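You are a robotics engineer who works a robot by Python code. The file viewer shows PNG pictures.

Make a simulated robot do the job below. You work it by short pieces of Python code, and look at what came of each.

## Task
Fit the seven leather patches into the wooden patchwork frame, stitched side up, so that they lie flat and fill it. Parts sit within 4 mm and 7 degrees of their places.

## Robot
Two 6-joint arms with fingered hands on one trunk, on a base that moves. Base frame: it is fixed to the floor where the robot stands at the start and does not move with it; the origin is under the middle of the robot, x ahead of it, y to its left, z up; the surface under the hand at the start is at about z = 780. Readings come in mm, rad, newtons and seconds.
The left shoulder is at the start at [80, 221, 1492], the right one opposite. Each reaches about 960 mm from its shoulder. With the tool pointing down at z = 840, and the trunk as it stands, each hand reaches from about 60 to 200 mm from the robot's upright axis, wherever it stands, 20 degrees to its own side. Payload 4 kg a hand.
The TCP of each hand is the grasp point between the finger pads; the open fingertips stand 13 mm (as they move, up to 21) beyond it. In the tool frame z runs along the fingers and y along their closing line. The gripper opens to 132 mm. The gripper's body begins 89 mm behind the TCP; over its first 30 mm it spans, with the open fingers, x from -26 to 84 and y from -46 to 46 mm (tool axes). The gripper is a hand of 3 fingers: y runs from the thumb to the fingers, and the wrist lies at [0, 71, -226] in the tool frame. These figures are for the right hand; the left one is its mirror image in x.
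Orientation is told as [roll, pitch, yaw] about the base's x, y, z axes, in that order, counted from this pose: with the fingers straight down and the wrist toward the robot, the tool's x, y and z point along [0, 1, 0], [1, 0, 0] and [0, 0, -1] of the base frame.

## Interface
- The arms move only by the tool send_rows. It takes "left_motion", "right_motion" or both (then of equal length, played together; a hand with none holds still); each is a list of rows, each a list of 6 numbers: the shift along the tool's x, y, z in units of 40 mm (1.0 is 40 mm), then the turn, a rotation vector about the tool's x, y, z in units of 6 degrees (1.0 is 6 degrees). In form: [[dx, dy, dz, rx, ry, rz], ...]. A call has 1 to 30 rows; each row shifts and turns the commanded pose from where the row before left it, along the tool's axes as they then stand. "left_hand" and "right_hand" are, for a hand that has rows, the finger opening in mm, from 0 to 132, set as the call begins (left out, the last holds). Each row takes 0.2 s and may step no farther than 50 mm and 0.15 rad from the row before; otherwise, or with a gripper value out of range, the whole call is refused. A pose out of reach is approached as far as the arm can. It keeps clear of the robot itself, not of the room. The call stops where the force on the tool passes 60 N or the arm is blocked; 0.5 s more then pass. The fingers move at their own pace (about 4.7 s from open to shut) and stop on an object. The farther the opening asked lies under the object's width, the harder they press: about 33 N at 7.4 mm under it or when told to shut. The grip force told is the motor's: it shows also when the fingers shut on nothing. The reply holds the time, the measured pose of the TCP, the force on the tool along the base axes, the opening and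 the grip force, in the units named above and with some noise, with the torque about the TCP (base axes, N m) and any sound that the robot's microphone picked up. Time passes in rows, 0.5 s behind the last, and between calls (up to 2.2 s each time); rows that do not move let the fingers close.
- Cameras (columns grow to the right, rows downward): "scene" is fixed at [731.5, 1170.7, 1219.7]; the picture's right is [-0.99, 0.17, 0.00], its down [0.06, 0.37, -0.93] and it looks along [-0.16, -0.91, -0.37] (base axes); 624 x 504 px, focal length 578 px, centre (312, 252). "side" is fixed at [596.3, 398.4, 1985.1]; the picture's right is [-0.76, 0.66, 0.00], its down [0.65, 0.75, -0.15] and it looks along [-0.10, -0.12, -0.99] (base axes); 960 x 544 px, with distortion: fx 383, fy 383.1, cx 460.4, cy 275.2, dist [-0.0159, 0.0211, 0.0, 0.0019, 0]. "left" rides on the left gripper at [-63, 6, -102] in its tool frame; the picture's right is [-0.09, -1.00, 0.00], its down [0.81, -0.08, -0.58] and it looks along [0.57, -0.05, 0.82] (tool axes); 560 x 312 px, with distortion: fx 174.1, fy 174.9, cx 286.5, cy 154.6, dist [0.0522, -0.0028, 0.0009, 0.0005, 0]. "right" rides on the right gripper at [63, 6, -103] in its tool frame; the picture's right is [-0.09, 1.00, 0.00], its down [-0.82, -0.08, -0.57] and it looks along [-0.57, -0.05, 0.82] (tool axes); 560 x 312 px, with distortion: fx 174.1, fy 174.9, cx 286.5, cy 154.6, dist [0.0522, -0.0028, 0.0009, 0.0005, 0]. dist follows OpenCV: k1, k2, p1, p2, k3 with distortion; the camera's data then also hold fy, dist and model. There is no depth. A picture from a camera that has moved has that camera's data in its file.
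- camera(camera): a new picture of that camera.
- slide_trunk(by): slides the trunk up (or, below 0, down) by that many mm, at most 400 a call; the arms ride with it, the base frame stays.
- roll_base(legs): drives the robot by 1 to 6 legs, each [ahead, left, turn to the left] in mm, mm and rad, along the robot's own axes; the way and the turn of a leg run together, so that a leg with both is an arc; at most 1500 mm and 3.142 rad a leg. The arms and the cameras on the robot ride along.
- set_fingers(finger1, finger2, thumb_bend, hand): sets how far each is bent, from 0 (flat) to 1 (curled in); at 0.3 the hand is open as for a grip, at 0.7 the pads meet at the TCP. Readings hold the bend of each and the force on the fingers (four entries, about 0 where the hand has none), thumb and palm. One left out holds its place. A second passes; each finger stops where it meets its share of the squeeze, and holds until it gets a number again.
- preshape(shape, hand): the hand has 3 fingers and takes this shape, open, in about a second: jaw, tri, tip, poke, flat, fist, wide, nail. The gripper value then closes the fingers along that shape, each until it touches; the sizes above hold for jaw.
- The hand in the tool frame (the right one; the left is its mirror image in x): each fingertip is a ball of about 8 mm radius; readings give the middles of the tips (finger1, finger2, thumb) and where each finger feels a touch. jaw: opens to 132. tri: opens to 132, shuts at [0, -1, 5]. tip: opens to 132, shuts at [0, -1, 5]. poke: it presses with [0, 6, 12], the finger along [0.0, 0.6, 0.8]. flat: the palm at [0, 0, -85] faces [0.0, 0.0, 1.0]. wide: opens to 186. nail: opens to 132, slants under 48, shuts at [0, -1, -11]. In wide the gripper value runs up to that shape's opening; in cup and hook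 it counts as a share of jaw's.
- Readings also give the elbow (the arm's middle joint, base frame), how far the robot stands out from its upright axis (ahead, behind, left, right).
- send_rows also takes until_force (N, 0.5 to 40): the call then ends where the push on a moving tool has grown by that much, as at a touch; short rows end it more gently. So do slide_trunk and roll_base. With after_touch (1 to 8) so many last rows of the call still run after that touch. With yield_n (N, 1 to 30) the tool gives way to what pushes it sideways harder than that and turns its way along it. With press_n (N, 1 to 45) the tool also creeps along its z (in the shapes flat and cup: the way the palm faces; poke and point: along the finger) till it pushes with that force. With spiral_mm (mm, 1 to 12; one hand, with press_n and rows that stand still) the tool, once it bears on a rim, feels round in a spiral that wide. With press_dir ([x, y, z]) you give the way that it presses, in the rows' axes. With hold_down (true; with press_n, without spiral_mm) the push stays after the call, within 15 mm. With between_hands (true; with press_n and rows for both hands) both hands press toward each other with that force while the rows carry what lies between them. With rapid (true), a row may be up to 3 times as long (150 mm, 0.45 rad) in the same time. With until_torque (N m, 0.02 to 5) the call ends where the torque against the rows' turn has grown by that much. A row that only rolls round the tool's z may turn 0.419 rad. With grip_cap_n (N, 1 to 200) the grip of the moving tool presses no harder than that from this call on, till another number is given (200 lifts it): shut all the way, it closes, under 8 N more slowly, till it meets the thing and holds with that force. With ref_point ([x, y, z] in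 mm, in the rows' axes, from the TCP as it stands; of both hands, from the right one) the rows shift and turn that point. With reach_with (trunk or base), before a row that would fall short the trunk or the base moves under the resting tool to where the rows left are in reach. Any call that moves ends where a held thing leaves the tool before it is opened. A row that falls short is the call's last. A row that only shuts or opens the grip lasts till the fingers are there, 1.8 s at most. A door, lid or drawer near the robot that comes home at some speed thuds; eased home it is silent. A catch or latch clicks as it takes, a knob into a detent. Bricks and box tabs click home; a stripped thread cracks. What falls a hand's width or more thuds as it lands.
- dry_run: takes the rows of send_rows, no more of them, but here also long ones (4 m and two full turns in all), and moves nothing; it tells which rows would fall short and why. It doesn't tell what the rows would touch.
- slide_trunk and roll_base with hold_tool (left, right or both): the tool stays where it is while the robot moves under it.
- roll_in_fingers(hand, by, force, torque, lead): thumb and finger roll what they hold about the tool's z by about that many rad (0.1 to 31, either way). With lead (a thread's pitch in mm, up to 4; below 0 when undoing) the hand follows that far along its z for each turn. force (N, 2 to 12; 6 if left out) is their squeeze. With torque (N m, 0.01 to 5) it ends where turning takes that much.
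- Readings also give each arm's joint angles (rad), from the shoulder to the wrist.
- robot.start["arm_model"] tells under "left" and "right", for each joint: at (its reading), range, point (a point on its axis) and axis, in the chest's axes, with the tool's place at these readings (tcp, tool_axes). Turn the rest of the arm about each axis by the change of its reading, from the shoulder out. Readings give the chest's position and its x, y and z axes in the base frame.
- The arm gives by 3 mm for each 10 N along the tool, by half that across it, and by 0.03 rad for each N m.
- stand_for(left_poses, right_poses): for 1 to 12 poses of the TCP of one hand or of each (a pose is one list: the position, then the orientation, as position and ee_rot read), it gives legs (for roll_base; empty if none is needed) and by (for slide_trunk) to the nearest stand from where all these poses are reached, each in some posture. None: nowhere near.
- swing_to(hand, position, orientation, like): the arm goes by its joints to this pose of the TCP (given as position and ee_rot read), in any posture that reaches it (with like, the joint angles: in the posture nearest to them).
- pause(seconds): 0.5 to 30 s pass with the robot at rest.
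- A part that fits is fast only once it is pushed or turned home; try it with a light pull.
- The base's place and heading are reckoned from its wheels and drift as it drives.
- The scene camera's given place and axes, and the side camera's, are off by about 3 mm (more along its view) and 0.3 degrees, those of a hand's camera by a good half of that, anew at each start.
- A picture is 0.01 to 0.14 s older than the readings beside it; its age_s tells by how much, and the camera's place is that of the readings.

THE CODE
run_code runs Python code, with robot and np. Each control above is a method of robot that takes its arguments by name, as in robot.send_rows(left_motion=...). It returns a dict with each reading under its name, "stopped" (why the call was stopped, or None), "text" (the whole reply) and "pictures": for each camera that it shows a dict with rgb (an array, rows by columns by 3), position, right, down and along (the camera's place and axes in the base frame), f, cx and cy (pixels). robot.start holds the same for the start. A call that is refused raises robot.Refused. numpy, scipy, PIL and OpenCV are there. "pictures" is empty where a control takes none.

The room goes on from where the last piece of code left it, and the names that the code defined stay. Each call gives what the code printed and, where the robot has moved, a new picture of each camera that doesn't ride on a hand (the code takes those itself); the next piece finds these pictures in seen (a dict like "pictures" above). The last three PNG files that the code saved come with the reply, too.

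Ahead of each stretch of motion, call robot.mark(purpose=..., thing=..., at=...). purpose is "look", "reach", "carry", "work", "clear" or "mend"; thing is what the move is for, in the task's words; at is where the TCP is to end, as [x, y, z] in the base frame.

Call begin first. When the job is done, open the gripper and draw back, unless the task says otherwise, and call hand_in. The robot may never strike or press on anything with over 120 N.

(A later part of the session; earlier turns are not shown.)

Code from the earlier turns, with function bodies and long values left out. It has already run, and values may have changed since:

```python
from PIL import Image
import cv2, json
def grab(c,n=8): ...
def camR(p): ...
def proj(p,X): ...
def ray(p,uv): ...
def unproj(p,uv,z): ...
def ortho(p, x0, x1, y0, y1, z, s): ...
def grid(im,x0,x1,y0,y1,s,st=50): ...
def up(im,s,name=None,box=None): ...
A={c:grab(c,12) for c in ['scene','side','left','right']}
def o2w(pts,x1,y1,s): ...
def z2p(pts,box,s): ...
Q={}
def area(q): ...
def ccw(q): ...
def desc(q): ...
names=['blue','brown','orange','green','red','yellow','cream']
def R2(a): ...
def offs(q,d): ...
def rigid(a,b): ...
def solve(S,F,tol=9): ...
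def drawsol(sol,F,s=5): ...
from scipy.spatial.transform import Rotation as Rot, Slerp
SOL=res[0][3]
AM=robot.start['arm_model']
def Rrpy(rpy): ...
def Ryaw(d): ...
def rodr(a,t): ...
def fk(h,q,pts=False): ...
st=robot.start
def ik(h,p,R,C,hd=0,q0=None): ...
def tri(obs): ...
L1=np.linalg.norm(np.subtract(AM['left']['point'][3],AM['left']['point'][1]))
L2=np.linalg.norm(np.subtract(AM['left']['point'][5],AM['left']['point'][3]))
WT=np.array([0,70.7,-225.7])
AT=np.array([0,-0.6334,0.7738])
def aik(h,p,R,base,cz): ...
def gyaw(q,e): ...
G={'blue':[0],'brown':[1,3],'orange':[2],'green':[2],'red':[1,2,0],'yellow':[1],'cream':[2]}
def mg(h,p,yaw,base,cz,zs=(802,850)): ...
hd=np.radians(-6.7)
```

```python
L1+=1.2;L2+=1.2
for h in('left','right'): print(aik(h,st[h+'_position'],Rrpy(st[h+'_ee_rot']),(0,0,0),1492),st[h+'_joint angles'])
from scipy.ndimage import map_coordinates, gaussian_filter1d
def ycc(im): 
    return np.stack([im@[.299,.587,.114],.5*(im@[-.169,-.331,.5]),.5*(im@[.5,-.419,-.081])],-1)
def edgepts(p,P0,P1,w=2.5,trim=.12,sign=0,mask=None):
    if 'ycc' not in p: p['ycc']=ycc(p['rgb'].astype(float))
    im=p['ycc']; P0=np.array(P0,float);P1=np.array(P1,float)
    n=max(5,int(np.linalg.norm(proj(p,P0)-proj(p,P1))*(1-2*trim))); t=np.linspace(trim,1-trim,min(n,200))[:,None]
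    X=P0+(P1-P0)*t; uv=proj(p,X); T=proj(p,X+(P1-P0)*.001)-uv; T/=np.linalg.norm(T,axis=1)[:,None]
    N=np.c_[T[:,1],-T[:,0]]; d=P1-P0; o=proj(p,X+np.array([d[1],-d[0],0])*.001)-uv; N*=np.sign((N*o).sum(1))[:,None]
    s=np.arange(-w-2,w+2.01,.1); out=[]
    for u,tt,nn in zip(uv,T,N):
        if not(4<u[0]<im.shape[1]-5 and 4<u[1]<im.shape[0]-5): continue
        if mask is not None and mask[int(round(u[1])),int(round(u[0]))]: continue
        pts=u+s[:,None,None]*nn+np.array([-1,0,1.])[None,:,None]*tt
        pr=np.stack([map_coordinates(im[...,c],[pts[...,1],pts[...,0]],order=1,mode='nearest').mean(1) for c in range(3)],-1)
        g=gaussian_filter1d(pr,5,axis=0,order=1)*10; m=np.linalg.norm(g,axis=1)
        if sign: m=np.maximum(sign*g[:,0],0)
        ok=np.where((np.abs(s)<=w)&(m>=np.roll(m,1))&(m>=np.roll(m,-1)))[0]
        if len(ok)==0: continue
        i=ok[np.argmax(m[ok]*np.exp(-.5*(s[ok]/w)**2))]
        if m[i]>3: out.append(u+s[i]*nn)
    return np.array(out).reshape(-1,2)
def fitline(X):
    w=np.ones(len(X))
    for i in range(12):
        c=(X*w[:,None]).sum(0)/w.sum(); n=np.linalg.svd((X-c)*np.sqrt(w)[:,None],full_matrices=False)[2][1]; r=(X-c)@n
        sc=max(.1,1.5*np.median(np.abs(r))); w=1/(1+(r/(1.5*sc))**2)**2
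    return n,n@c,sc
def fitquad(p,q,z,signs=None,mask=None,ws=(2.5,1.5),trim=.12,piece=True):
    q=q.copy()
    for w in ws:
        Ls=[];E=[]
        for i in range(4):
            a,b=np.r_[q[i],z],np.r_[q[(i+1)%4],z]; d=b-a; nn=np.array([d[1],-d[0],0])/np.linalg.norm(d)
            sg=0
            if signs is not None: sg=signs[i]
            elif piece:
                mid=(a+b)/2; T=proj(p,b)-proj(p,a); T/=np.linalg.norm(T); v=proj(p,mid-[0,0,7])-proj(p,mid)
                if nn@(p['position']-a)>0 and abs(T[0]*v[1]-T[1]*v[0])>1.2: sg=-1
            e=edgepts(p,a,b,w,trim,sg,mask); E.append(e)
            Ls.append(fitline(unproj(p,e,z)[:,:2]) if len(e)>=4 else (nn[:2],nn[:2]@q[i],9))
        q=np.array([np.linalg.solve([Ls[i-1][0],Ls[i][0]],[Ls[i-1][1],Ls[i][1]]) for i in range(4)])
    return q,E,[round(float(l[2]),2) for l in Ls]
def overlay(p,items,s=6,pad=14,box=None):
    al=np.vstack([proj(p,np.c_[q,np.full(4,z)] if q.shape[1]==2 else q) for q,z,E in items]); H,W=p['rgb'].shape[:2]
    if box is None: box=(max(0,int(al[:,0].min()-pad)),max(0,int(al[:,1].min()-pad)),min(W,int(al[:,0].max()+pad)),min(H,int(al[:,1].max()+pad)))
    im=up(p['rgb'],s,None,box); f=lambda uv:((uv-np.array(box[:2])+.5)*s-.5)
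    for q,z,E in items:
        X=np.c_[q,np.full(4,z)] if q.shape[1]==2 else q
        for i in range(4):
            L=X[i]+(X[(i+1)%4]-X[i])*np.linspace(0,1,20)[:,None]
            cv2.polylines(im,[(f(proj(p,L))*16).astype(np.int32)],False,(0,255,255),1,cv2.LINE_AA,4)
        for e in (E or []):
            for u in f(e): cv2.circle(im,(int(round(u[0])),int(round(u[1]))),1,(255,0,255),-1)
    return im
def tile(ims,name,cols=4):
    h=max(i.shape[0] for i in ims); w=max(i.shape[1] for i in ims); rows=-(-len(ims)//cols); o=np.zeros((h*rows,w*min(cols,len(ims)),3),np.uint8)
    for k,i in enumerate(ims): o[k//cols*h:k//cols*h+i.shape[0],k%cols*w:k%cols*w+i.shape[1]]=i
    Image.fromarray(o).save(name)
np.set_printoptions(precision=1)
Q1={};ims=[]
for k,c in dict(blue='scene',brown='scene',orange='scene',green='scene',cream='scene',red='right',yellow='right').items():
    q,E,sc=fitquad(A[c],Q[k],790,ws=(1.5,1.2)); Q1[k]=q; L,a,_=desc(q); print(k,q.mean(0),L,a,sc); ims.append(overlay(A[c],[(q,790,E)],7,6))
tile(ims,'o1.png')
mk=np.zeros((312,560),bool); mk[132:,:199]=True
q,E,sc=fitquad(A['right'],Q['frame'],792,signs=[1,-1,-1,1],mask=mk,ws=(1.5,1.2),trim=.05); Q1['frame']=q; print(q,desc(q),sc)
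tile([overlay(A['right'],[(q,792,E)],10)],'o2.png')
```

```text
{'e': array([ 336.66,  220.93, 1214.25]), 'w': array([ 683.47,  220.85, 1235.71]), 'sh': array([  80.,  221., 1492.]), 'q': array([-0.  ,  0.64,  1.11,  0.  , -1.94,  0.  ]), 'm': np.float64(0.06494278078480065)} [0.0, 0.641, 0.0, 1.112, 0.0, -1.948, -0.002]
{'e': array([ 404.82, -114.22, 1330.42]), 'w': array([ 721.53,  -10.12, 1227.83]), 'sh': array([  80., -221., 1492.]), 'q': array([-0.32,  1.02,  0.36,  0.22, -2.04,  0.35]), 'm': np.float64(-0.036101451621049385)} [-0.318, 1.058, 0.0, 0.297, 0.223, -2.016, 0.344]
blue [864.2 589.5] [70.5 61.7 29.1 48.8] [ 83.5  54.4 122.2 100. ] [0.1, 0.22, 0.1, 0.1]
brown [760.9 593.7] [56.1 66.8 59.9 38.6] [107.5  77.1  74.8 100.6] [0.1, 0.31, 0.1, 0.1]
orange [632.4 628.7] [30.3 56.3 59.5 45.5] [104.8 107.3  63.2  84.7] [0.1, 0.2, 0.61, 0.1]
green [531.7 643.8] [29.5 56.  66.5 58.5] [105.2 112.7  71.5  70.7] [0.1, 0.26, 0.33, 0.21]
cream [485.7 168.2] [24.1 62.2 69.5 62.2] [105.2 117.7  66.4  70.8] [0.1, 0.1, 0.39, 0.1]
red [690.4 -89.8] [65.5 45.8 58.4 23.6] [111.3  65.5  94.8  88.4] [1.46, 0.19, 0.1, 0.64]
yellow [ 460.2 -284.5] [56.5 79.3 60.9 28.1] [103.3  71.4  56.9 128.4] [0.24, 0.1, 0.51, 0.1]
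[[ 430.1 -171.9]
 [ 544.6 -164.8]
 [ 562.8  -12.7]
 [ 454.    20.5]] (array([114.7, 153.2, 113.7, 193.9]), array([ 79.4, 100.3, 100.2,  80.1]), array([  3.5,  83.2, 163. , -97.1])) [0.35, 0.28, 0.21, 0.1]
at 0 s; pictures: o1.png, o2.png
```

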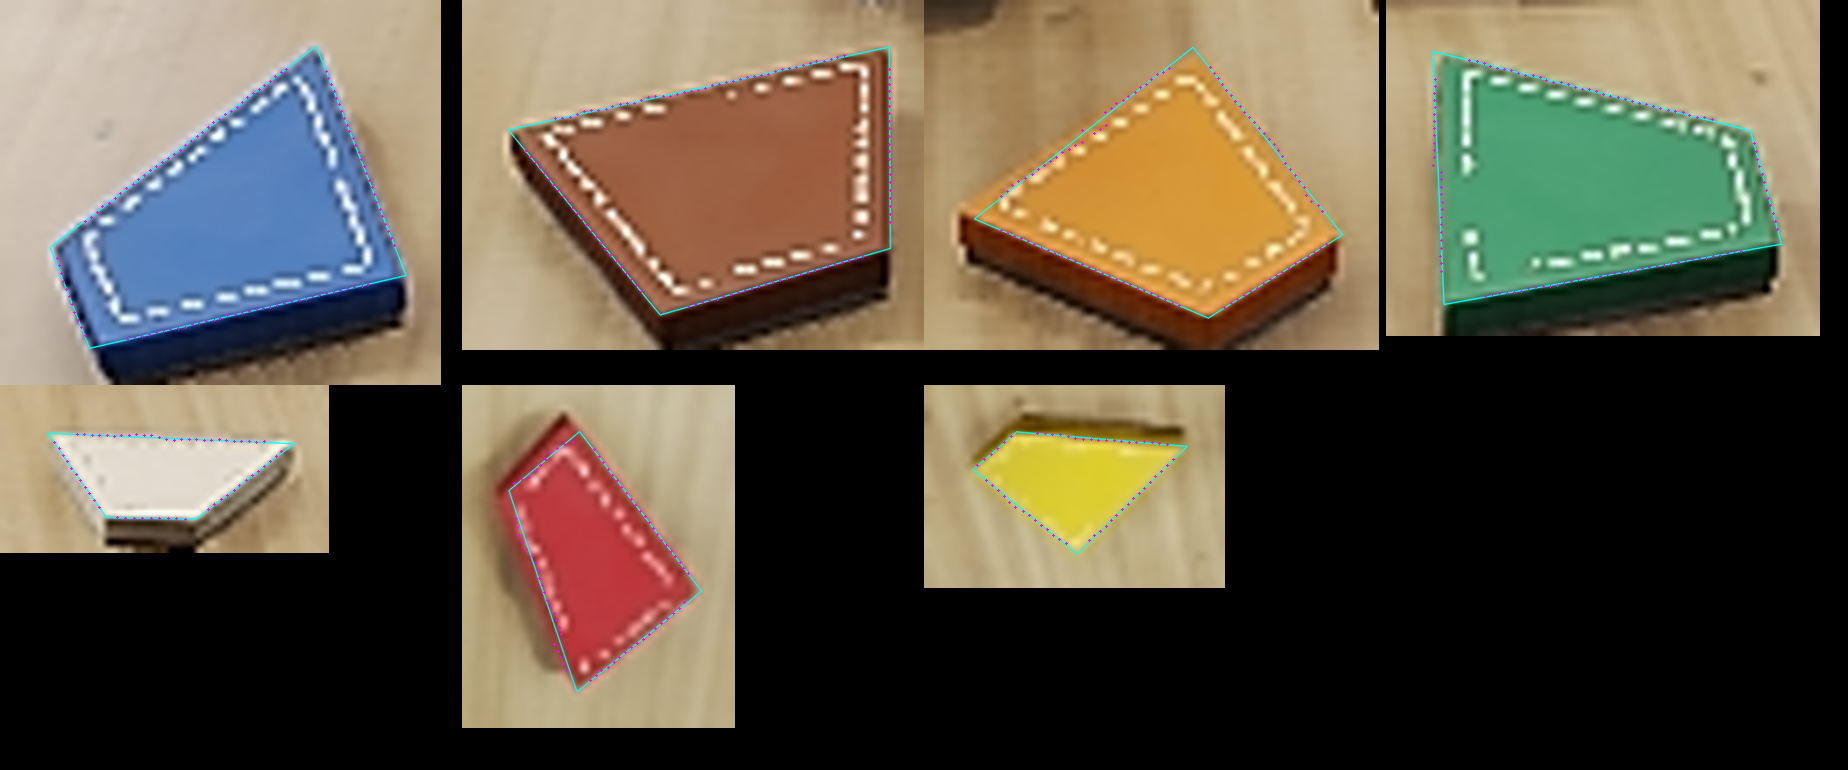

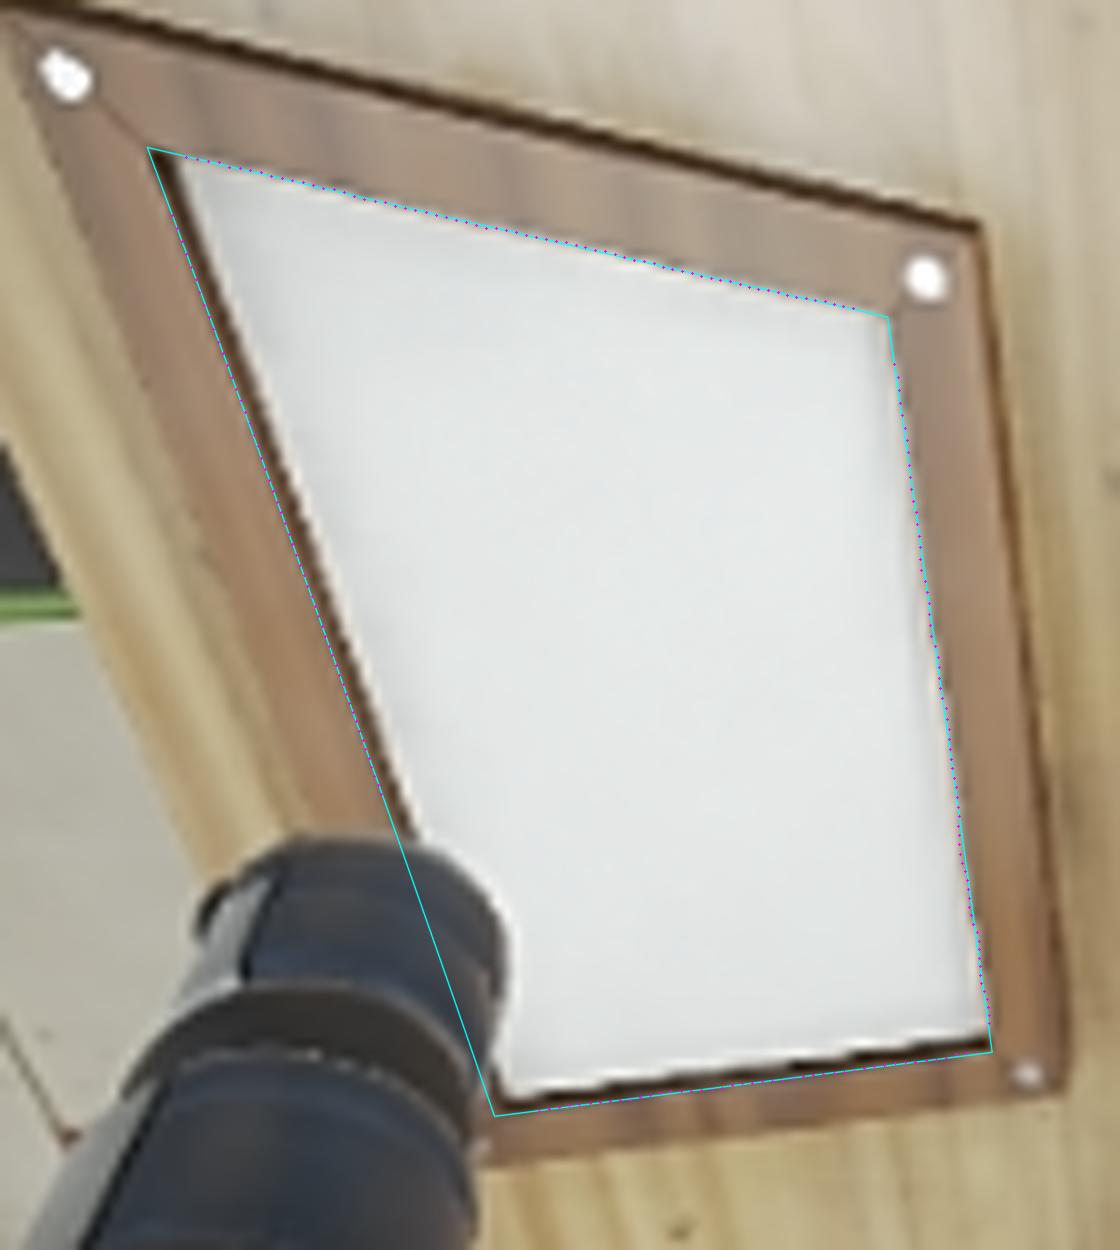

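```python
from scipy.interpolate import PchipInterpolator, CubicSpline
last=dict(robot.start)
def upd(r):
    last.update({k:v for k,v in r.items() if k!='pictures'}); return r
def pose(h): return np.array(last[h+'_position'],float),Rrpy(last[h+'_ee_rot'])
def basep(): return tuple(last['robot x, y, heading']),last['chest position'][2]
def toyt(R):
    z=R[:,2]; ax=np.cross([0,0,-1.],z); s=np.linalg.norm(ax); tv=ax/max(s,1e-9)*np.arctan2(s,-z[2])
    y=Rot.from_rotvec(-tv).as_matrix()@R[:,1]; return np.degrees(np.arctan2(y[1],y[0])),np.degrees(tv[:2])
def fromv(v): return np.array(v[:3],float),Rot.from_rotvec(np.radians([v[4],v[5],0])).as_matrix()@Ryaw(v[3])
def vec(h,near=0):
    p,R=pose(h); y,t=toyt(R); y=near+(y-near+180)%360-180; return np.r_[p,y,t]
def lean(deg,az): return [deg*np.sin(np.radians(az)),-deg*np.cos(np.radians(az))]
def path(W,n=None,vmax=36,amax=7.,ease=True):
    W=np.array([list(w)+[0]*(6-len(w)) for w in W],float)
    cost=lambda D:np.maximum(np.linalg.norm(D[:,:3],axis=1)/vmax,np.linalg.norm(D[:,3:],axis=1)/amax)+1e-6
    s=np.r_[0,np.cumsum(cost(np.diff(W,axis=0)))]
    F=PchipInterpolator(s,W)(np.linspace(0,s[-1],400)); s2=np.r_[0,np.cumsum(cost(np.diff(F,axis=0)))]
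    if n is None: n=int(np.ceil(s2[-1]))+(3 if ease else 0)
    v=np.minimum(1,np.minimum(np.arange(n)+.8,np.arange(n)[::-1]+.6)/3) if ease else np.ones(n)
    t=np.r_[0,np.cumsum(v)]/v.sum()*s2[-1]
    return np.stack([np.interp(t,s2,F[:,i]) for i in range(6)],1)
def rows(V):
    out=[]
    for a,b in zip(V[:-1],V[1:]):
        (p,R),(q,S_)=fromv(a),fromv(b)
        out.append(np.r_[R.T@(q-p)/40,np.degrees(Rot.from_matrix(R.T@S_).as_rotvec())/6].tolist())
    return out
def chk(h,V,base=None,cz=None):
    b,c=basep(); o=[aik(h,*fromv(v),base or b,cz or c) for v in V]
    print(h,len(V)-1,'margin',' '.join('%.2f'%x['m'] if x else '--' for x in o)); return o
def centroid(q):
    c=q[:,0]*np.roll(q[:,1],-1)-q[:,1]*np.roll(q[:,0],-1); return ((q+np.roll(q,-1,0))*c[:,None]).sum(0)/(3*c.sum())
def grasp(q,e,u=None):
    a,b,c,d=[q[(e+i)%4] for i in range(4)]; t=(b-a)/np.linalg.norm(b-a); n=np.array([t[1],-t[0]])
    U=lambda p:(p-a)@t
    if u is None: u=np.clip(U(centroid(q)),max(U(d)+8,18),min(U(c)-8,U(b)-18))
    th=d+(c-d)*(u-U(d))/(U(c)-U(d)); f=a+t*u
    return (th+f)/2,gyaw(q,e),float(np.linalg.norm(th-f)),np.array([u,U(centroid(q)),U(d),U(c),U(b)])
def show(r,hs=('left','right')):
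    print('t',r.get('time_s'),'stopped',r.get('stopped'),'base',r.get('robot x, y, heading'),'chest',r.get('chest position'),{k:v for k,v in r.items() if 'sound' in k or 'hear' in k})
    for h in hs: print(h,np.round(vec(h),2).tolist(),'F',r[h+'_force'],'open',r[h+'_opening'],'grip',r[h+'_finger_force'],r[h+'_finger forces'],r[h+'_fingertips'],'q',r[h+'_joint angles'])
for k in G:
    for e in G[k]: print(k,e,grasp(Q1[k] if k not in('red','orange') else Q[k],e))
gc=grasp(Q1['cream'],2); gy=grasp(Q1['yellow'],1)
VL=path([vec('left'),[610,195,960,-50,*lean(15,-10)],[gc[0][0]+3,gc[0][1],850,gc[1]]],20)
VR=path([vec('right'),[545,-160,945,-23,*lean(12,5)],[gy[0][0],gy[0][1],845,gy[1],*lean(6,-20)]],20)
chk('left',VL);chk('right',VR)
print(robot.dry_run(left_motion=rows(VL),right_motion=rows(VR))['text'])
py=grasp(SOL['yellow'],1); pc=grasp(SOL['cream'],2); print(py,pc)
V=np.array([vec('right'),VR[10],VR[-1],[*gy[0],802,gy[1],0,0],[*gy[0],835,gy[1],*lean(4,-20)],[*py[0],830,py[1],0,0],[*py[0],810,py[1],0,0]])
chk('right',V);print(robot.dry_run(right_motion=rows(V))['text'])
```

```text
blue 0 (array([864.1, 590.6]), np.float64(-161.87630153919653), 49.74027175964625, array([26.6, 28.9,  5.6, 34.6, 70.5]))
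brown 1 (array([761.2, 593.8]), np.float64(-78.83119740044766), 56.35550906495523, array([33. , 33. , 12.5, 51. , 66.8]))
brown 3 (array([761.1, 593.7]), np.float64(105.78001146940588), 56.339278843354634, array([ 20.6,  20.6, -11. ,  55.5,  38.6]))
orange 2 (array([632.5, 628.1]), np.float64(-52.12501634890183), 49.28519893316553, array([31.7, 31.7, 20.6, 49.8, 58.6]))
green 2 (array([531.8, 644.1]), np.float64(-14.448730862231665), 54.185854776938776, array([33.2, 33.2, 17.8, 47.2, 66.5]))
red 1 (array([687. , -91.6]), np.float64(-49.88261512039897), 59.91164824890728, array([26.8, 28.9, 23. , 49.7, 44.8]))
red 2 (array([690.2, -91.9]), np.float64(35.56608034271978), 35.80895908188483, array([26.3, 26.3, -3.6, 57.7, 61.8]))
red 0 (array([690.9, -91.7]), np.float64(-160.9459406193535), 35.854305552518746, array([ 27.7,  27.7, -11.5,  47.8,  63.9]))
yellow 1 (array([ 460.6, -284.4]), np.float64(-46.127798690295336), 51.86384173749255, array([36.1, 36.1, 18. , 46. , 79.3]))
cream 2 (array([485.7, 168.2]), np.float64(-106.27102356406611), 57.748374412796736, array([35.8, 35.8, 24.9, 49. , 69.5]))
left 20 margin 0.07 0.06 0.03 -0.00 -0.03 -0.04 -0.05 -0.05 -0.04 -0.02 -0.00 0.03 0.07 0.11 0.16 0.21 0.27 0.33 0.38 0.42 0.43
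right 20 margin -0.05 -0.11 -0.17 -0.22 -0.24 -0.24 -0.24 -0.23 -0.22 -0.21 -0.19 -0.18 -0.16 -0.14 -0.12 -0.10 -0.08 -0.06 -0.04 -0.03 -0.03
left hand would fall short: row 4, 5, 6 (row 4: joint 5 at its end (1 is at the shoulder); short by 12.0 mm and 0.087 rad; another posture of the arm reaches the last pose; with reach_with the robot looks for a place from which the rows are in reach)
right hand would fall short: row 1, 2, 3, 4, 5, 6, 7, 8, 9, 10, 11, 12, 13, 14 (row 1: joint 5 at its end (1 is at the shoulder); short by 5.0 mm and 0.017 rad; the last pose is in reach with the trunk moved by 50.0 mm; with reach_with the robot looks for a place from which the rows are in reach)
left fingertips at the last pose, as now bent (base frame): [[454.0, 101.0, 846.0], [477.0, 94.0, 846.0], [507.0, 240.0, 847.0]]
right fingertips at the last pose, as now bent (base frame): [[518.0, -332.0, 849.0], [501.0, -348.0, 848.0], [407.0, -233.0, 836.0]]
(array([528.5, -84.5]), np.float64(-6.456878793239892), 51.84109537244583, array([36.4, 36.4, 18.9, 45.9, 80.1])) (array([475.6, -49.9]), np.float64(172.61847206132558), 56.49443553578609, array([36.7, 36.7, 27.1, 51.3, 68.9]))
right 6 margin -0.05 -0.19 -0.03 0.03 -0.02 0.02 0.10
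right hand would fall short: row 1, 2, 3, 4, 5, 6 (row 1: joint 5 at its end (1 is at the shoulder); short by 187.0 mm and 0.436 rad; another posture of the arm reaches the last pose; with reach_with the robot looks for a place from which the rows are in reach)
right fingertips at the last pose, as now bent (base frame): [[600.0, -83.0, 807.0], [598.0, -107.0, 807.0], [451.0, -78.0, 808.0]]
at 0 s; pictures: scene, side
```

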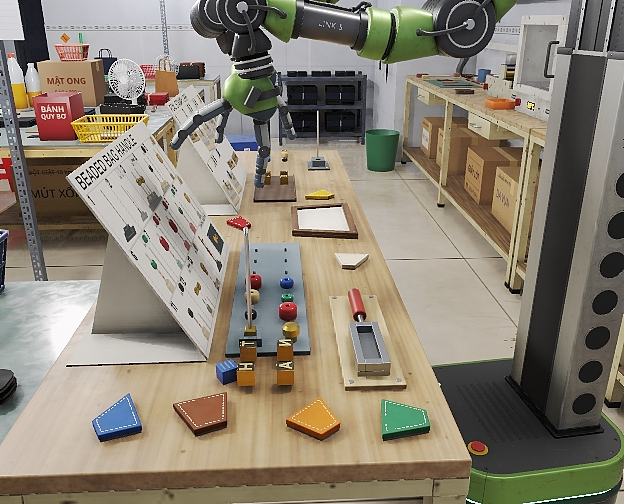

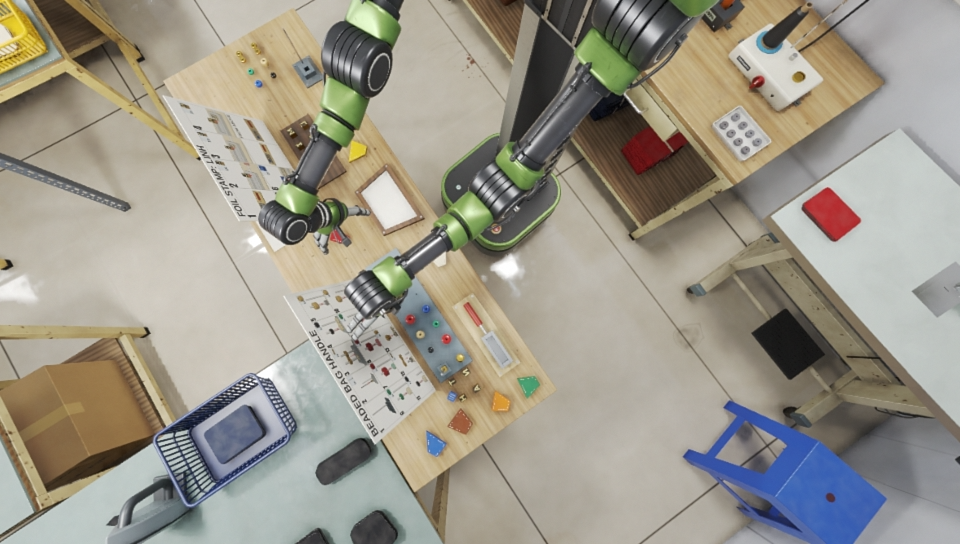

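```python
QP={k:(Q1[k] if k not in('red','orange') else Q[k]) for k in names}
def mg2(h,k,e,base,cz):
    a=grasp(QP[k],e); b=grasp(SOL[k],e)
    return mg(h,a[0],a[1],base,cz,(797,815))[0],mg(h,b[0],b[1],base,cz,(806,822))[0]
for h,k,e in[('right','yellow',1),('left','yellow',1),('left','green',2),('left','orange',2),('right','red',0),('right','red',1),('right','red',2),('left','brown',1),('left','blue',0)]:
    print(h,k,e)
    for cz in (1560,1530,1500,1470,1440,1400,1360):
        print('  ',cz,' | '.join('%5.2f %5.2f'%mg2(h,k,e,(125+.118*by,by,hd),cz) for by in (0,50,100,150,200,250,300)).replace('-1.00','  -- '))
```

```text
right yellow 1
   1560  0.13  0.16 |  0.10  0.11 |  0.08  0.08 |  0.09  0.06 |  0.12  0.06 |  0.18  0.07 |   --   0.10
   1530  0.04  0.05 |  0.00  0.00 | -0.02 -0.03 | -0.02 -0.04 |  0.00 -0.04 |  0.05 -0.03 |  0.13 -0.01
   1500 -0.05 -0.05 | -0.09 -0.09 | -0.11 -0.12 | -0.11 -0.14 | -0.10 -0.14 | -0.06 -0.13 |  0.00 -0.10
   1470 -0.13 -0.14 | -0.17 -0.18 | -0.20 -0.21 | -0.20 -0.23 | -0.19 -0.23 | -0.16 -0.22 | -0.10 -0.19
   1440 -0.21 -0.22 | -0.26 -0.27 | -0.28 -0.30 | -0.29 -0.32 | -0.28 -0.32 | -0.25 -0.30 | -0.20 -0.28
   1400 -0.32 -0.33 | -0.37 -0.38 | -0.40 -0.41 | -0.41 -0.43 | -0.40 -0.43 | -0.37 -0.42 | -0.32 -0.39
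   1360 -0.42 -0.44 | -0.48 -0.49 | -0.51 -0.52 | -0.52 -0.55 | -0.51 -0.55 | -0.48 -0.53 | -0.44 -0.50
left yellow 1
   1560   --   0.26 |   --    --  |   --    --  |   --    --  |   --    --  |   --    --  |   --    -- 
   1530   --   0.14 |   --   0.23 |   --    --  |   --    --  |   --    --  |   --    --  |   --    -- 
   1500   --   0.04 |   --   0.12 |   --   0.22 |   --    --  |   --    --  |   --    --  |   --    -- 
   1470   --  -0.05 |   --   0.02 |   --   0.11 |   --   0.12 |   --    --  |   --    --  |   --    -- 
   1440   --  -0.14 |   --  -0.07 |   --   0.02 |   --   0.12 |   --    --  |   --    --  |   --    -- 
   1400 -0.03 -0.24 |   --  -0.17 |   --  -0.10 |   --   0.00 |   --   0.13 |   --    --  |   --    -- 
   1360 -0.18 -0.34 |   --  -0.27 |   --  -0.20 |   --  -0.11 |   --   0.01 |   --  -0.06 |   --    -- 
left green 2
   1560   --   0.21 |   --   0.25 |  0.17   --  |  0.35   --  |  0.28   --  |  0.22   --  |  0.16   -- 
   1530   --   0.11 |  0.06  0.19 |  0.34  0.20 |  0.26   --  |  0.19   --  |  0.13   --  |  0.07   -- 
   1500   --   0.02 |  0.34  0.09 |  0.24  0.18 |  0.17  0.01 |  0.10   --  |  0.04   --  | -0.01   -- 
   1470  0.24 -0.07 |  0.25 -0.00 |  0.16  0.08 |  0.09  0.19 |  0.02   --  | -0.04   --  | -0.09   -- 
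   1440  0.26 -0.15 |  0.16 -0.09 |  0.08 -0.01 |  0.01  0.09 | -0.06  0.12 | -0.12   --  | -0.17   -- 
   1400  0.15 -0.25 |  0.06 -0.19 | -0.02 -0.11 | -0.09 -0.03 | -0.15  0.09 | -0.22   --  | -0.28   -- 
   1360  0.05 -0.35 | -0.03 -0.29 | -0.11 -0.21 | -0.18 -0.13 | -0.25 -0.02 | -0.31  0.13 | -0.38   -- 
left orange 2
   1560   --   0.78 |   --   0.59 |   --   0.32 |  0.17   --  |  0.39   --  |  0.48   --  |  0.40   -- 
   1530   --   0.85 |   --   0.75 |  0.20  0.54 |  0.44  0.18 |  0.47   --  |  0.39   --  |  0.32   -- 
   1500   --   0.85 |  0.14  0.79 |  0.45  0.70 |  0.47  0.43 |  0.39   --  |  0.31   --  |  0.24   -- 
   1470   --   0.78 |  0.40  0.76 |  0.48  0.74 |  0.39  0.60 |  0.31  0.24 |  0.23   --  |  0.16   -- 
   1440  0.30  0.71 |  0.49  0.69 |  0.40  0.69 |  0.32  0.69 |  0.24  0.44 |  0.16   --  |  0.09   -- 
   1400  0.49  0.61 |  0.39  0.59 |  0.30  0.60 |  0.22  0.62 |  0.15  0.63 |  0.07  0.24 | -0.01   -- 
   1360  0.39  0.52 |  0.30  0.50 |  0.22  0.50 |  0.14  0.52 |  0.06  0.57 | -0.02  0.46 | -0.10   -- 
right red 0
   1560  0.02  0.51 |  0.21  0.57 |  0.35  0.66 |  0.40  0.76 |  0.46  0.85 |  0.48  0.81 |  0.40  0.68
   1530 -0.00  0.50 |  0.17  0.65 |  0.33  0.73 |  0.50  0.83 |  0.56  0.82 |  0.61  0.74 |  0.60  0.62
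   1500 -0.02  0.45 |  0.14  0.62 |  0.29  0.80 |  0.44  0.78 |  0.59  0.78 |  0.70  0.67 |  0.75  0.55
   1470 -0.03  0.41 |  0.11  0.58 |  0.26  0.71 |  0.40  0.68 |  0.54  0.68 |  0.67  0.61 |  0.79  0.49
   1440 -0.04  0.38 |  0.09  0.53 |  0.23  0.61 |  0.36  0.59 |  0.50  0.58 |  0.62  0.54 |  0.73  0.42
   1400 -0.05  0.34 |  0.07  0.49 |  0.20  0.50 |  0.32  0.47 |  0.45  0.47 |  0.56  0.45 |  0.67  0.33
   1360 -0.05  0.30 |  0.06  0.44 |  0.17  0.39 |  0.29  0.36 |  0.40  0.36 |  0.51  0.36 |  0.62  0.24
right red 1
   1560   --   0.23 |   --   0.17 |   --   0.12 |   --   0.07 |   --   0.05 |   --   0.03 |   --   0.03
   1530   --   0.13 |   --   0.07 |   --   0.02 |   --  -0.02 |   --  -0.05 |   --  -0.06 |   --  -0.06
   1500   --   0.05 | -0.08 -0.01 |  0.10 -0.06 |  0.13 -0.11 |  0.08 -0.14 |   --  -0.15 |   --  -0.15
   1470  0.20 -0.04 |  0.25 -0.09 |  0.19 -0.15 |  0.15 -0.19 |  0.11 -0.22 |  0.10 -0.24 |  0.11 -0.24
   1440  0.23 -0.11 |  0.16 -0.17 |  0.10 -0.23 |  0.05 -0.27 |  0.01 -0.31 | -0.01 -0.33 | -0.01 -0.33
   1400  0.11 -0.21 |  0.04 -0.28 | -0.02 -0.33 | -0.07 -0.38 | -0.11 -0.42 | -0.13 -0.44 | -0.14 -0.44
   1360  0.01 -0.31 | -0.05 -0.38 | -0.12 -0.44 | -0.17 -0.49 | -0.21 -0.54 | -0.24 -0.56 | -0.26 -0.56
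right red 2
   1560   --   0.18 |   --   0.18 |   --   0.20 |   --   0.25 |   --   0.31 |   --   0.40 |   --   0.50
   1530   --   0.08 |   --   0.09 |   --   0.12 |   --   0.17 |   --   0.24 |   --   0.33 |   --   0.43
   1500   --  -0.01 |   --   0.00 |   --   0.03 |   --   0.09 |  0.03  0.16 |  0.06  0.26 | -0.01  0.36
   1470   --  -0.10 |   --  -0.08 |  0.12 -0.04 |  0.11  0.01 |  0.12  0.09 |  0.16  0.19 |  0.21  0.29
   1440   --  -0.18 |  0.02 -0.16 | -0.01 -0.12 | -0.00 -0.06 |  0.02  0.02 |  0.06  0.12 |  0.11  0.22
   1400 -0.09 -0.28 | -0.13 -0.26 | -0.14 -0.22 | -0.13 -0.16 | -0.10 -0.07 | -0.06  0.03 | -0.00  0.13
   1360 -0.23 -0.38 | -0.25 -0.36 | -0.25 -0.32 | -0.23 -0.25 | -0.20 -0.17 | -0.16 -0.07 | -0.10  0.04
left brown 1
   1560   --   0.65 |   --   0.53 |   --   0.24 |   --    --  |   --    --  |   --    --  |   --    -- 
   1530   --   0.73 |   --   0.70 |   --   0.48 |   --   0.08 |   --    --  |  0.00   --  |  0.17   -- 
   1500   --   0.81 |   --   0.83 |   --   0.65 |   --   0.38 |  0.22   --  |  0.35   --  |  0.43   -- 
   1470   --   0.76 |   --   0.85 |   --   0.78 |  0.29  0.56 |  0.45  0.18 |  0.52   --  |  0.45   -- 
   1440   --   0.72 |   --   0.80 |  0.30  0.83 |  0.48  0.70 |  0.52  0.41 |  0.44   --  |  0.37   -- 
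   1400   --   0.66 |  0.31  0.73 |  0.52  0.73 |  0.50  0.75 |  0.42  0.60 |  0.35  0.21 |  0.28   -- 
   1360  0.24  0.60 |  0.51  0.63 |  0.50  0.63 |  0.41  0.66 |  0.33  0.70 |  0.26  0.44 |  0.19   -- 
left blue 0
   1560   --   0.59 |   --   0.64 |   --   0.68 |   --   0.53 |   --   0.26 |   --    --  |   --    -- 
   1530   --   0.67 |   --   0.72 |   --   0.76 |   --   0.70 |   --   0.49 |   --   0.11 |   --    -- 
   1500   --   0.65 |   --   0.77 |   --   0.84 |   --   0.84 |   --   0.66 | -0.03  0.39 |  0.21   -- 
   1470   --   0.61 |   --   0.72 |   --   0.81 |   --   0.88 | -0.09  0.79 |  0.05  0.57 |  0.17  0.21
   1440   --   0.56 |   --   0.67 |   --   0.77 | -0.07  0.80 | -0.09  0.80 |  0.03  0.71 |  0.15  0.43
   1400   --   0.51 |   --   0.62 |  0.04  0.71 | -0.08  0.70 | -0.10  0.70 |  0.01  0.72 |  0.12  0.61
   1360   --   0.47 |  0.06  0.56 |  0.02  0.62 | -0.08  0.60 | -0.10  0.61 | -0.00  0.62 |  0.09  0.66
at 0 s; pictures: none, as the robot has not moved
```

```python
def autolean(h,V,want=.05,endzero=False):
    b,c=basep(); need=np.zeros(len(V)); azs=np.zeros(len(V)); sh=np.array(b[:2])+R2(b[2])@[80,221 if h=='left' else -221]
    for i,v in enumerate(V):
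        azs[i]=np.degrees(np.arctan2(v[1]-sh[1],v[0]-sh[0]))
        for l in np.arange(0,40,.5):
            u=v.copy(); u[4:]+=lean(l,azs[i]); o=aik(h,*fromv(u),b,c)
            if o and 2.007+o['q'][4]>=want and o['q'][2]>.38: break
        need[i]=l
    i=np.arange(len(V)); env=np.max(need[None,:]-np.minimum(.25*(i[:,None]-i[None,:])**2,2.0*np.abs(i[:,None]-i[None,:])),1); env=np.maximum(env,0)
    env=np.minimum(env,4.*i)
    if endzero: env=np.minimum(env,3.*i[::-1])
    V=V.copy(); V[:,4:]+=np.array([lean(l,a) for l,a in zip(env,azs)]); 
    if env.max()>0: print('lean',env)
    return V
VL=autolean('left',path([vec('left'),[610,195,955,-50,*lean(17,-10)],[gc[0][0],gc[0][1],848,gc[1]]],20))
VR=autolean('right',path([vec('right'),[560,-140,905,-22],[gy[0][0],gy[0][1],845,gy[1]]],20),.03)
chk('left',VL);chk('right',VR)
for V in(VL,VR): r=np.array(rows(V)); print(np.linalg.norm(r[:,:3],axis=1).max()*40,np.radians(np.linalg.norm(r[:,3:],axis=1).max()*6))
print(robot.dry_run(left_motion=rows(VL),right_motion=rows(VR))['text'])
```

```text
lean [0.  3.2 4.5 5.5 6.2 6.5 6.5 6.2 5.8 5.  4.  2.8 1.2 0.  0.  0.  0.  0.  0.  0.  0. ]
lean [ 0.   4.   8.  12.  16.  20.  24.  25.  23.8 22.2 21.  19.8 18.5 17.5 16.5 15.2 14.  13.  12.  11.2 11. ]
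left 20 margin 0.07 0.09 0.08 0.07 0.06 0.06 0.05 0.06 0.06 0.07 0.08 0.10 0.12 0.14 0.19 0.24 0.29 0.34 0.39 0.42 0.43
right 20 margin -0.05 -0.13 -0.14 -0.13 -0.09 -0.04 0.03 0.06 0.06 0.05 0.05 0.05 0.05 0.05 0.05 0.05 0.05 0.04 0.04 0.03 0.03
18.833945867845383 0.11951066468254264
21.368628761116668 0.08210457217890606
right hand would fall short: row 1, 2, 3, 4, 5, 6, 7, 8, 9, 10, 11, 12, 13, 14, 16, 17 (row 1: joint 5 at its end (1 is at the shoulder); short by 6.0 mm and 0.07 rad; another posture of the arm reaches the last pose; with reach_with the robot looks for a place from which the rows are in reach)
left fingertips at the last pose, as now bent (base frame): [[451.0, 101.0, 844.0], [474.0, 94.0, 844.0], [505.0, 240.0, 845.0]]
right fingertips at the last pose, as now bent (base frame): [[517.0, -332.0, 855.0], [500.0, -348.0, 852.0], [407.0, -233.0, 832.0]]
at 0 s; pictures: scene, side
```

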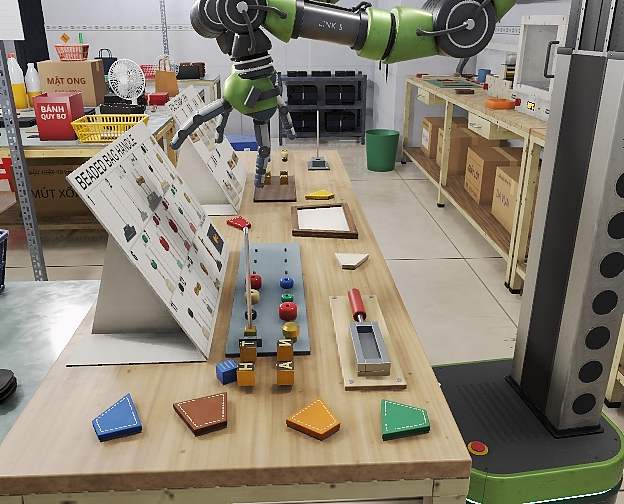

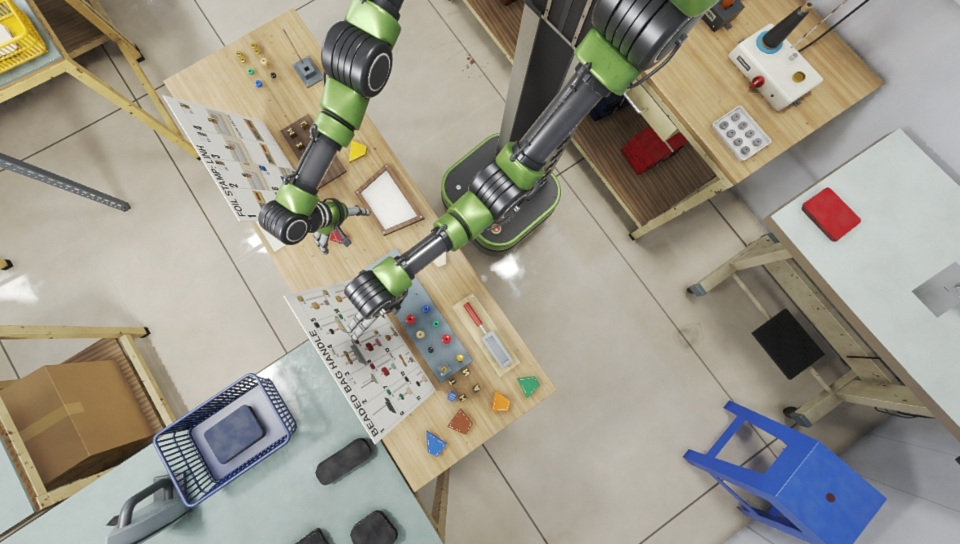

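```python
dz=np.array([0,0,65,0,0,0])
VL=path([vec('left')+dz,[610,195,985,-50,*lean(17,-10)],[gc[0][0],gc[0][1],848,gc[1]]],20)
VR=path([vec('right')+dz,[625,-65,990,-10],[560,-170,900,-27],[gy[0][0],gy[0][1],848,gy[1]]],20)
chk('left',VL,cz=1557);o=chk('right',VR,cz=1557);print([round(x['q'][2],2) for x in o if x])
chk('left',path([[*gc[0],800,gc[1]],[*gc[0],840,gc[1]],[*pc[0],830,pc[1]-360],[*pc[0],808,pc[1]-360]]),cz=1557)
chk('right',path([[*gy[0],850,gy[1]],[*gy[0],798,gy[1]]]),cz=1557);
```

```text
left 20 margin 0.07 0.06 0.05 0.03 0.02 0.02 0.03 0.04 0.07 0.10 0.13 0.17 0.21 0.26 0.31 0.37 0.43 0.49 0.54 0.58 0.59
right 20 margin -0.06 -0.05 -0.04 -0.03 -0.01 0.00 0.01 0.02 0.03 0.04 0.05 0.06 0.07 0.07 0.08 0.08 0.09 0.09 0.09 0.09 0.09
[np.float64(0.4), np.float64(0.41), np.float64(0.43), np.float64(0.47), np.float64(0.51), np.float64(0.55), np.float64(0.6), np.float64(0.64), np.float64(0.68), np.float64(0.72), np.float64(0.76), np.float64(0.81), np.float64(0.85), np.float64(0.9), np.float64(0.94), np.float64(0.98), np.float64(1.02), np.float64(1.06), np.float64(1.09), np.float64(1.11), np.float64(1.12)]
left 17 margin 0.67 0.69 0.64 0.63 0.68 0.73 0.77 0.82 0.88 0.89 0.88 0.82 0.77 0.71 0.65 0.60 0.55 0.53
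right 5 margin 0.08 0.10 0.14 0.21 0.26 0.27
at 0 s; pictures: none, as the robot has not moved
```

```python
robot.mark(purpose='reach',thing='cream leather patch',at=[float(gc[0][0]),float(gc[0][1]),848.])
r=upd(robot.slide_trunk(by=65)); show(r); print(r['text'])
VL=path([vec('left'),[610,195,975,-50,*lean(19,-10)],[gc[0][0],gc[0][1],848,gc[1]]],19)
VR=path([vec('right'),[630,-60,990,-10,*lean(2,10)],[565,-170,895,-27,*lean(1,0)],[gy[0][0],gy[0][1],848,gy[1]]],19)
chk('left',VL);chk('right',VR)
d=robot.dry_run(left_motion=rows(VL),right_motion=rows(VR)); print(d)
```

```text
t 1.5 stopped None base [0.6, -2.0, 0.006] chest [6.4, 1.3, 1556.7] {}
left [729.9, 221.4, 1068.4, -0.03, -0.12, -28.42] F [-1.3, 1.0, -0.1] open 132.2 grip 0.0 [0.0, 0.1, 0.0, 0.0, 0.1, 0.1] [[-12.1, 74.5, 5.3], [11.9, 74.1, 5.4], [0.4, -75.7, 4.1]] q [0.0, 0.642, 0.0, 1.11, 0.0, -1.95, 0.0]
right [651.9, -10.7, 1067.8, -0.11, -0.06, 0.17] F [0.3, -0.5, -0.2] open 132.0 grip 0.1 [0.0, 0.0, 0.1, 0.0, 0.1, 0.0] [[11.9, 73.5, 5.1], [-11.7, 73.8, 5.4], [-0.1, -75.2, 4.0]] q [-0.318, 1.061, 0.0, 0.291, 0.223, -2.016, 0.344]
time_s: 1.5
left_position: [729.9, 221.4, 1068.4]
left_ee_rot: [-0.002, -0.496, 0.0]
left_force: [-1.3, 1.0, -0.1]
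left_wrist_torque: [0.01, 0.02, -0.03]
left_opening: 132.2
left_finger_force: 0.0
left_shape: jaw
left_bend: [0.3, 0.3, 0.3]
left_finger forces: [0.0, 0.1, 0.0, 0.0, 0.1, 0.1]
left_fingertips: [[-12.1, 74.5, 5.3], [11.9, 74.1, 5.4], [0.4, -75.7, 4.1]]
left_joint angles: [0.0, 0.642, 0.0, 1.11, 0.0, -1.95, 0.0]
left_elbow: [337.1, 222.2, 1281.3]
right_position: [651.9, -10.7, 1067.8]
right_ee_rot: [-0.001, 0.003, -0.002]
right_force: [0.3, -0.5, -0.2]
right_wrist_torque: [0.02, -0.01, 0.04]
right_opening: 132.0
right_finger_force: 0.1
right_shape: jaw
right_bend: [0.3, 0.3, 0.3]
right_finger forces: [0.0, 0.0, 0.1, 0.0, 0.1, 0.0]
right_fingertips: [[11.9, 73.5, 5.1], [-11.7, 73.8, 5.4], [-0.1, -75.2, 4.0]]
right_joint angles: [-0.318, 1.061, 0.0, 0.291, 0.223, -2.016, 0.344]
right_elbow: [409.9, -111.8, 1408.9]
trunk travel left (down, up): [-810.0, 30.0]
robot x, y, heading: [0.6, -2.0, 0.006]
stands out: [808.0, 290.0, 294.0, 310.0]
chest position: [6.4, 1.3, 1556.7]
chest axes: [[1.0, 0.0, -0.0041], [0.0, 1.0, -0.0006], [0.0041, 0.0006, 1.0]]
left 19 margin 0.07 0.06 0.05 0.05 0.05 0.06 0.07 0.10 0.13 0.16 0.20 0.25 0.29 0.34 0.39 0.45 0.50 0.55 0.58 0.59
right 19 margin -0.04 -0.04 -0.04 -0.02 -0.00 0.02 0.04 0.06 0.07 0.08 0.09 0.10 0.10 0.10 0.10 0.10 0.10 0.09 0.09 0.09
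{'stopped': None, 'text': 'every row is in reach\nleft fingertips at the last pose, as now bent (base frame): [[451.0, 100.0, 843.0], [474.0, 94.0, 844.0], [505.0, 240.0, 845.0]]\nright fingertips at the last pose, as now bent (base frame): [[517.0, -331.0, 844.0], [500.0, -348.0, 844.0], [405.0, -232.0, 845.0]]', 'every row is in reach': '', 'left fingertips at the last pose, as now bent (base frame)': [[451.0, 100.0, 843.0], [474.0, 94.0, 844.0], [505.0, 240.0, 845.0]], 'right fingertips at the last pose, as now bent (base frame)': [[517.0, -331.0, 844.0], [500.0, -348.0, 844.0], [405.0, -232.0, 845.0]], 'pictures': {}}
at 2 s; pictures: scene, side
```

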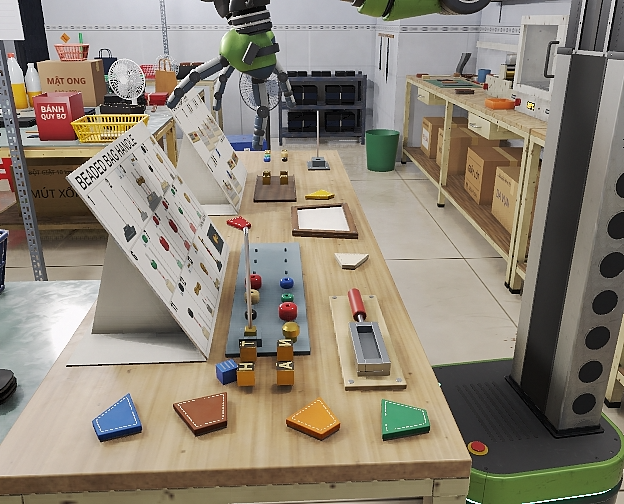

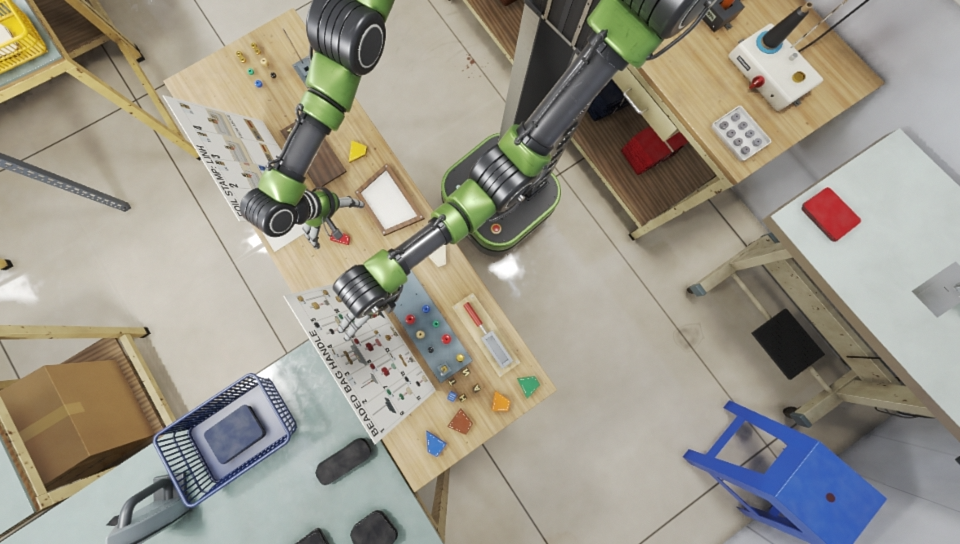

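```python
PICS={'r0':A['right'],'l0':A['left']}
for k,h in(('r0','right'),('l0','left')): PICS[k]['tcp']=np.array(st[h+'_position']);PICS[k]['R']=Rrpy(st[h+'_ee_rot']);PICS[k]['h']=h
def snap(h,name,n=8):
    r=robot.camera(camera=h); upd(r); p=grab(h,n); p['tcp'],p['R']=pose(h); p['h']=h; p['tips']=np.array(last[h+'_fingertips']); PICS[name]=p; return p
snap('right','r1')
robot.mark(purpose='reach',thing='cream leather patch (left hand) and yellow leather patch (right hand)',at=[float(gc[0][0]),float(gc[0][1]),848.])
r=upd(robot.send_rows(left_motion=rows(VL),right_motion=rows(VR),left_hand=76,right_hand=70)); show(r); print(VL[-1],VR[-1])
pl=snap('left','l_cream');pr=snap('right','r_yellow'); show(last)
up(pl['rgb'],3,'o1.png');up(pr['rgb'],3,'o2.png');
```

```text
t 6.5 stopped None base [0.6, -2.0, 0.006] chest [2.5, -0.4, 1556.2] {}
left [483.1, 168.3, 849.5, -106.23, 0.02, -0.13] F [0.0, 0.4, -0.5] open 76.6 grip 0.0 [0.0, 0.0, 0.0, 0.0, 0.0, 0.0] [[-12.2, 45.6, 5.2], [11.7, 46.4, 5.7], [-0.4, -46.7, 5.2]] q [-0.307, 0.096, 0.0, 1.255, -0.71, -1.415, -1.407]
right [455.3, -285.2, 847.3, -46.07, 0.24, -0.0] F [-1.1, -0.3, 0.1] open 69.7 grip 0.0 [0.0, 0.0, 0.0, 0.1, 0.0, 0.0] [[11.9, 43.0, 5.3], [-12.1, 42.5, 5.2], [-0.4, -43.4, 4.6]] q [0.267, 0.215, 0.0, 1.1, 0.36, -1.916, 0.55]
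[ 485.7  168.2  848.  -106.3   -0.     0. ] [ 460.6 -284.4  848.   -46.1    0.     0. ]
t 6.5 stopped None base [0.6, -2.0, 0.006] chest [2.5, -0.4, 1556.2] {}
left [483.1, 168.3, 849.5, -106.23, 0.02, -0.13] F [0.0, 0.4, -0.5] open 76.6 grip 0.0 [0.0, 0.0, 0.0, 0.0, 0.0, 0.0] [[-12.2, 45.6, 5.2], [11.7, 46.4, 5.7], [-0.4, -46.7, 5.2]] q [-0.307, 0.096, 0.0, 1.255, -0.71, -1.415, -1.407]
right [455.3, -285.2, 847.3, -46.07, 0.24, -0.0] F [-1.1, -0.3, 0.1] open 69.7 grip 0.0 [0.0, 0.0, 0.0, 0.1, 0.0, 0.0] [[11.9, 43.0, 5.3], [-12.1, 42.5, 5.2], [-0.4, -43.4, 4.6]] q [0.267, 0.215, 0.0, 1.1, 0.36, -1.916, 0.55]
at 6 s; pictures: scene, side, o1.png, o2.png
```

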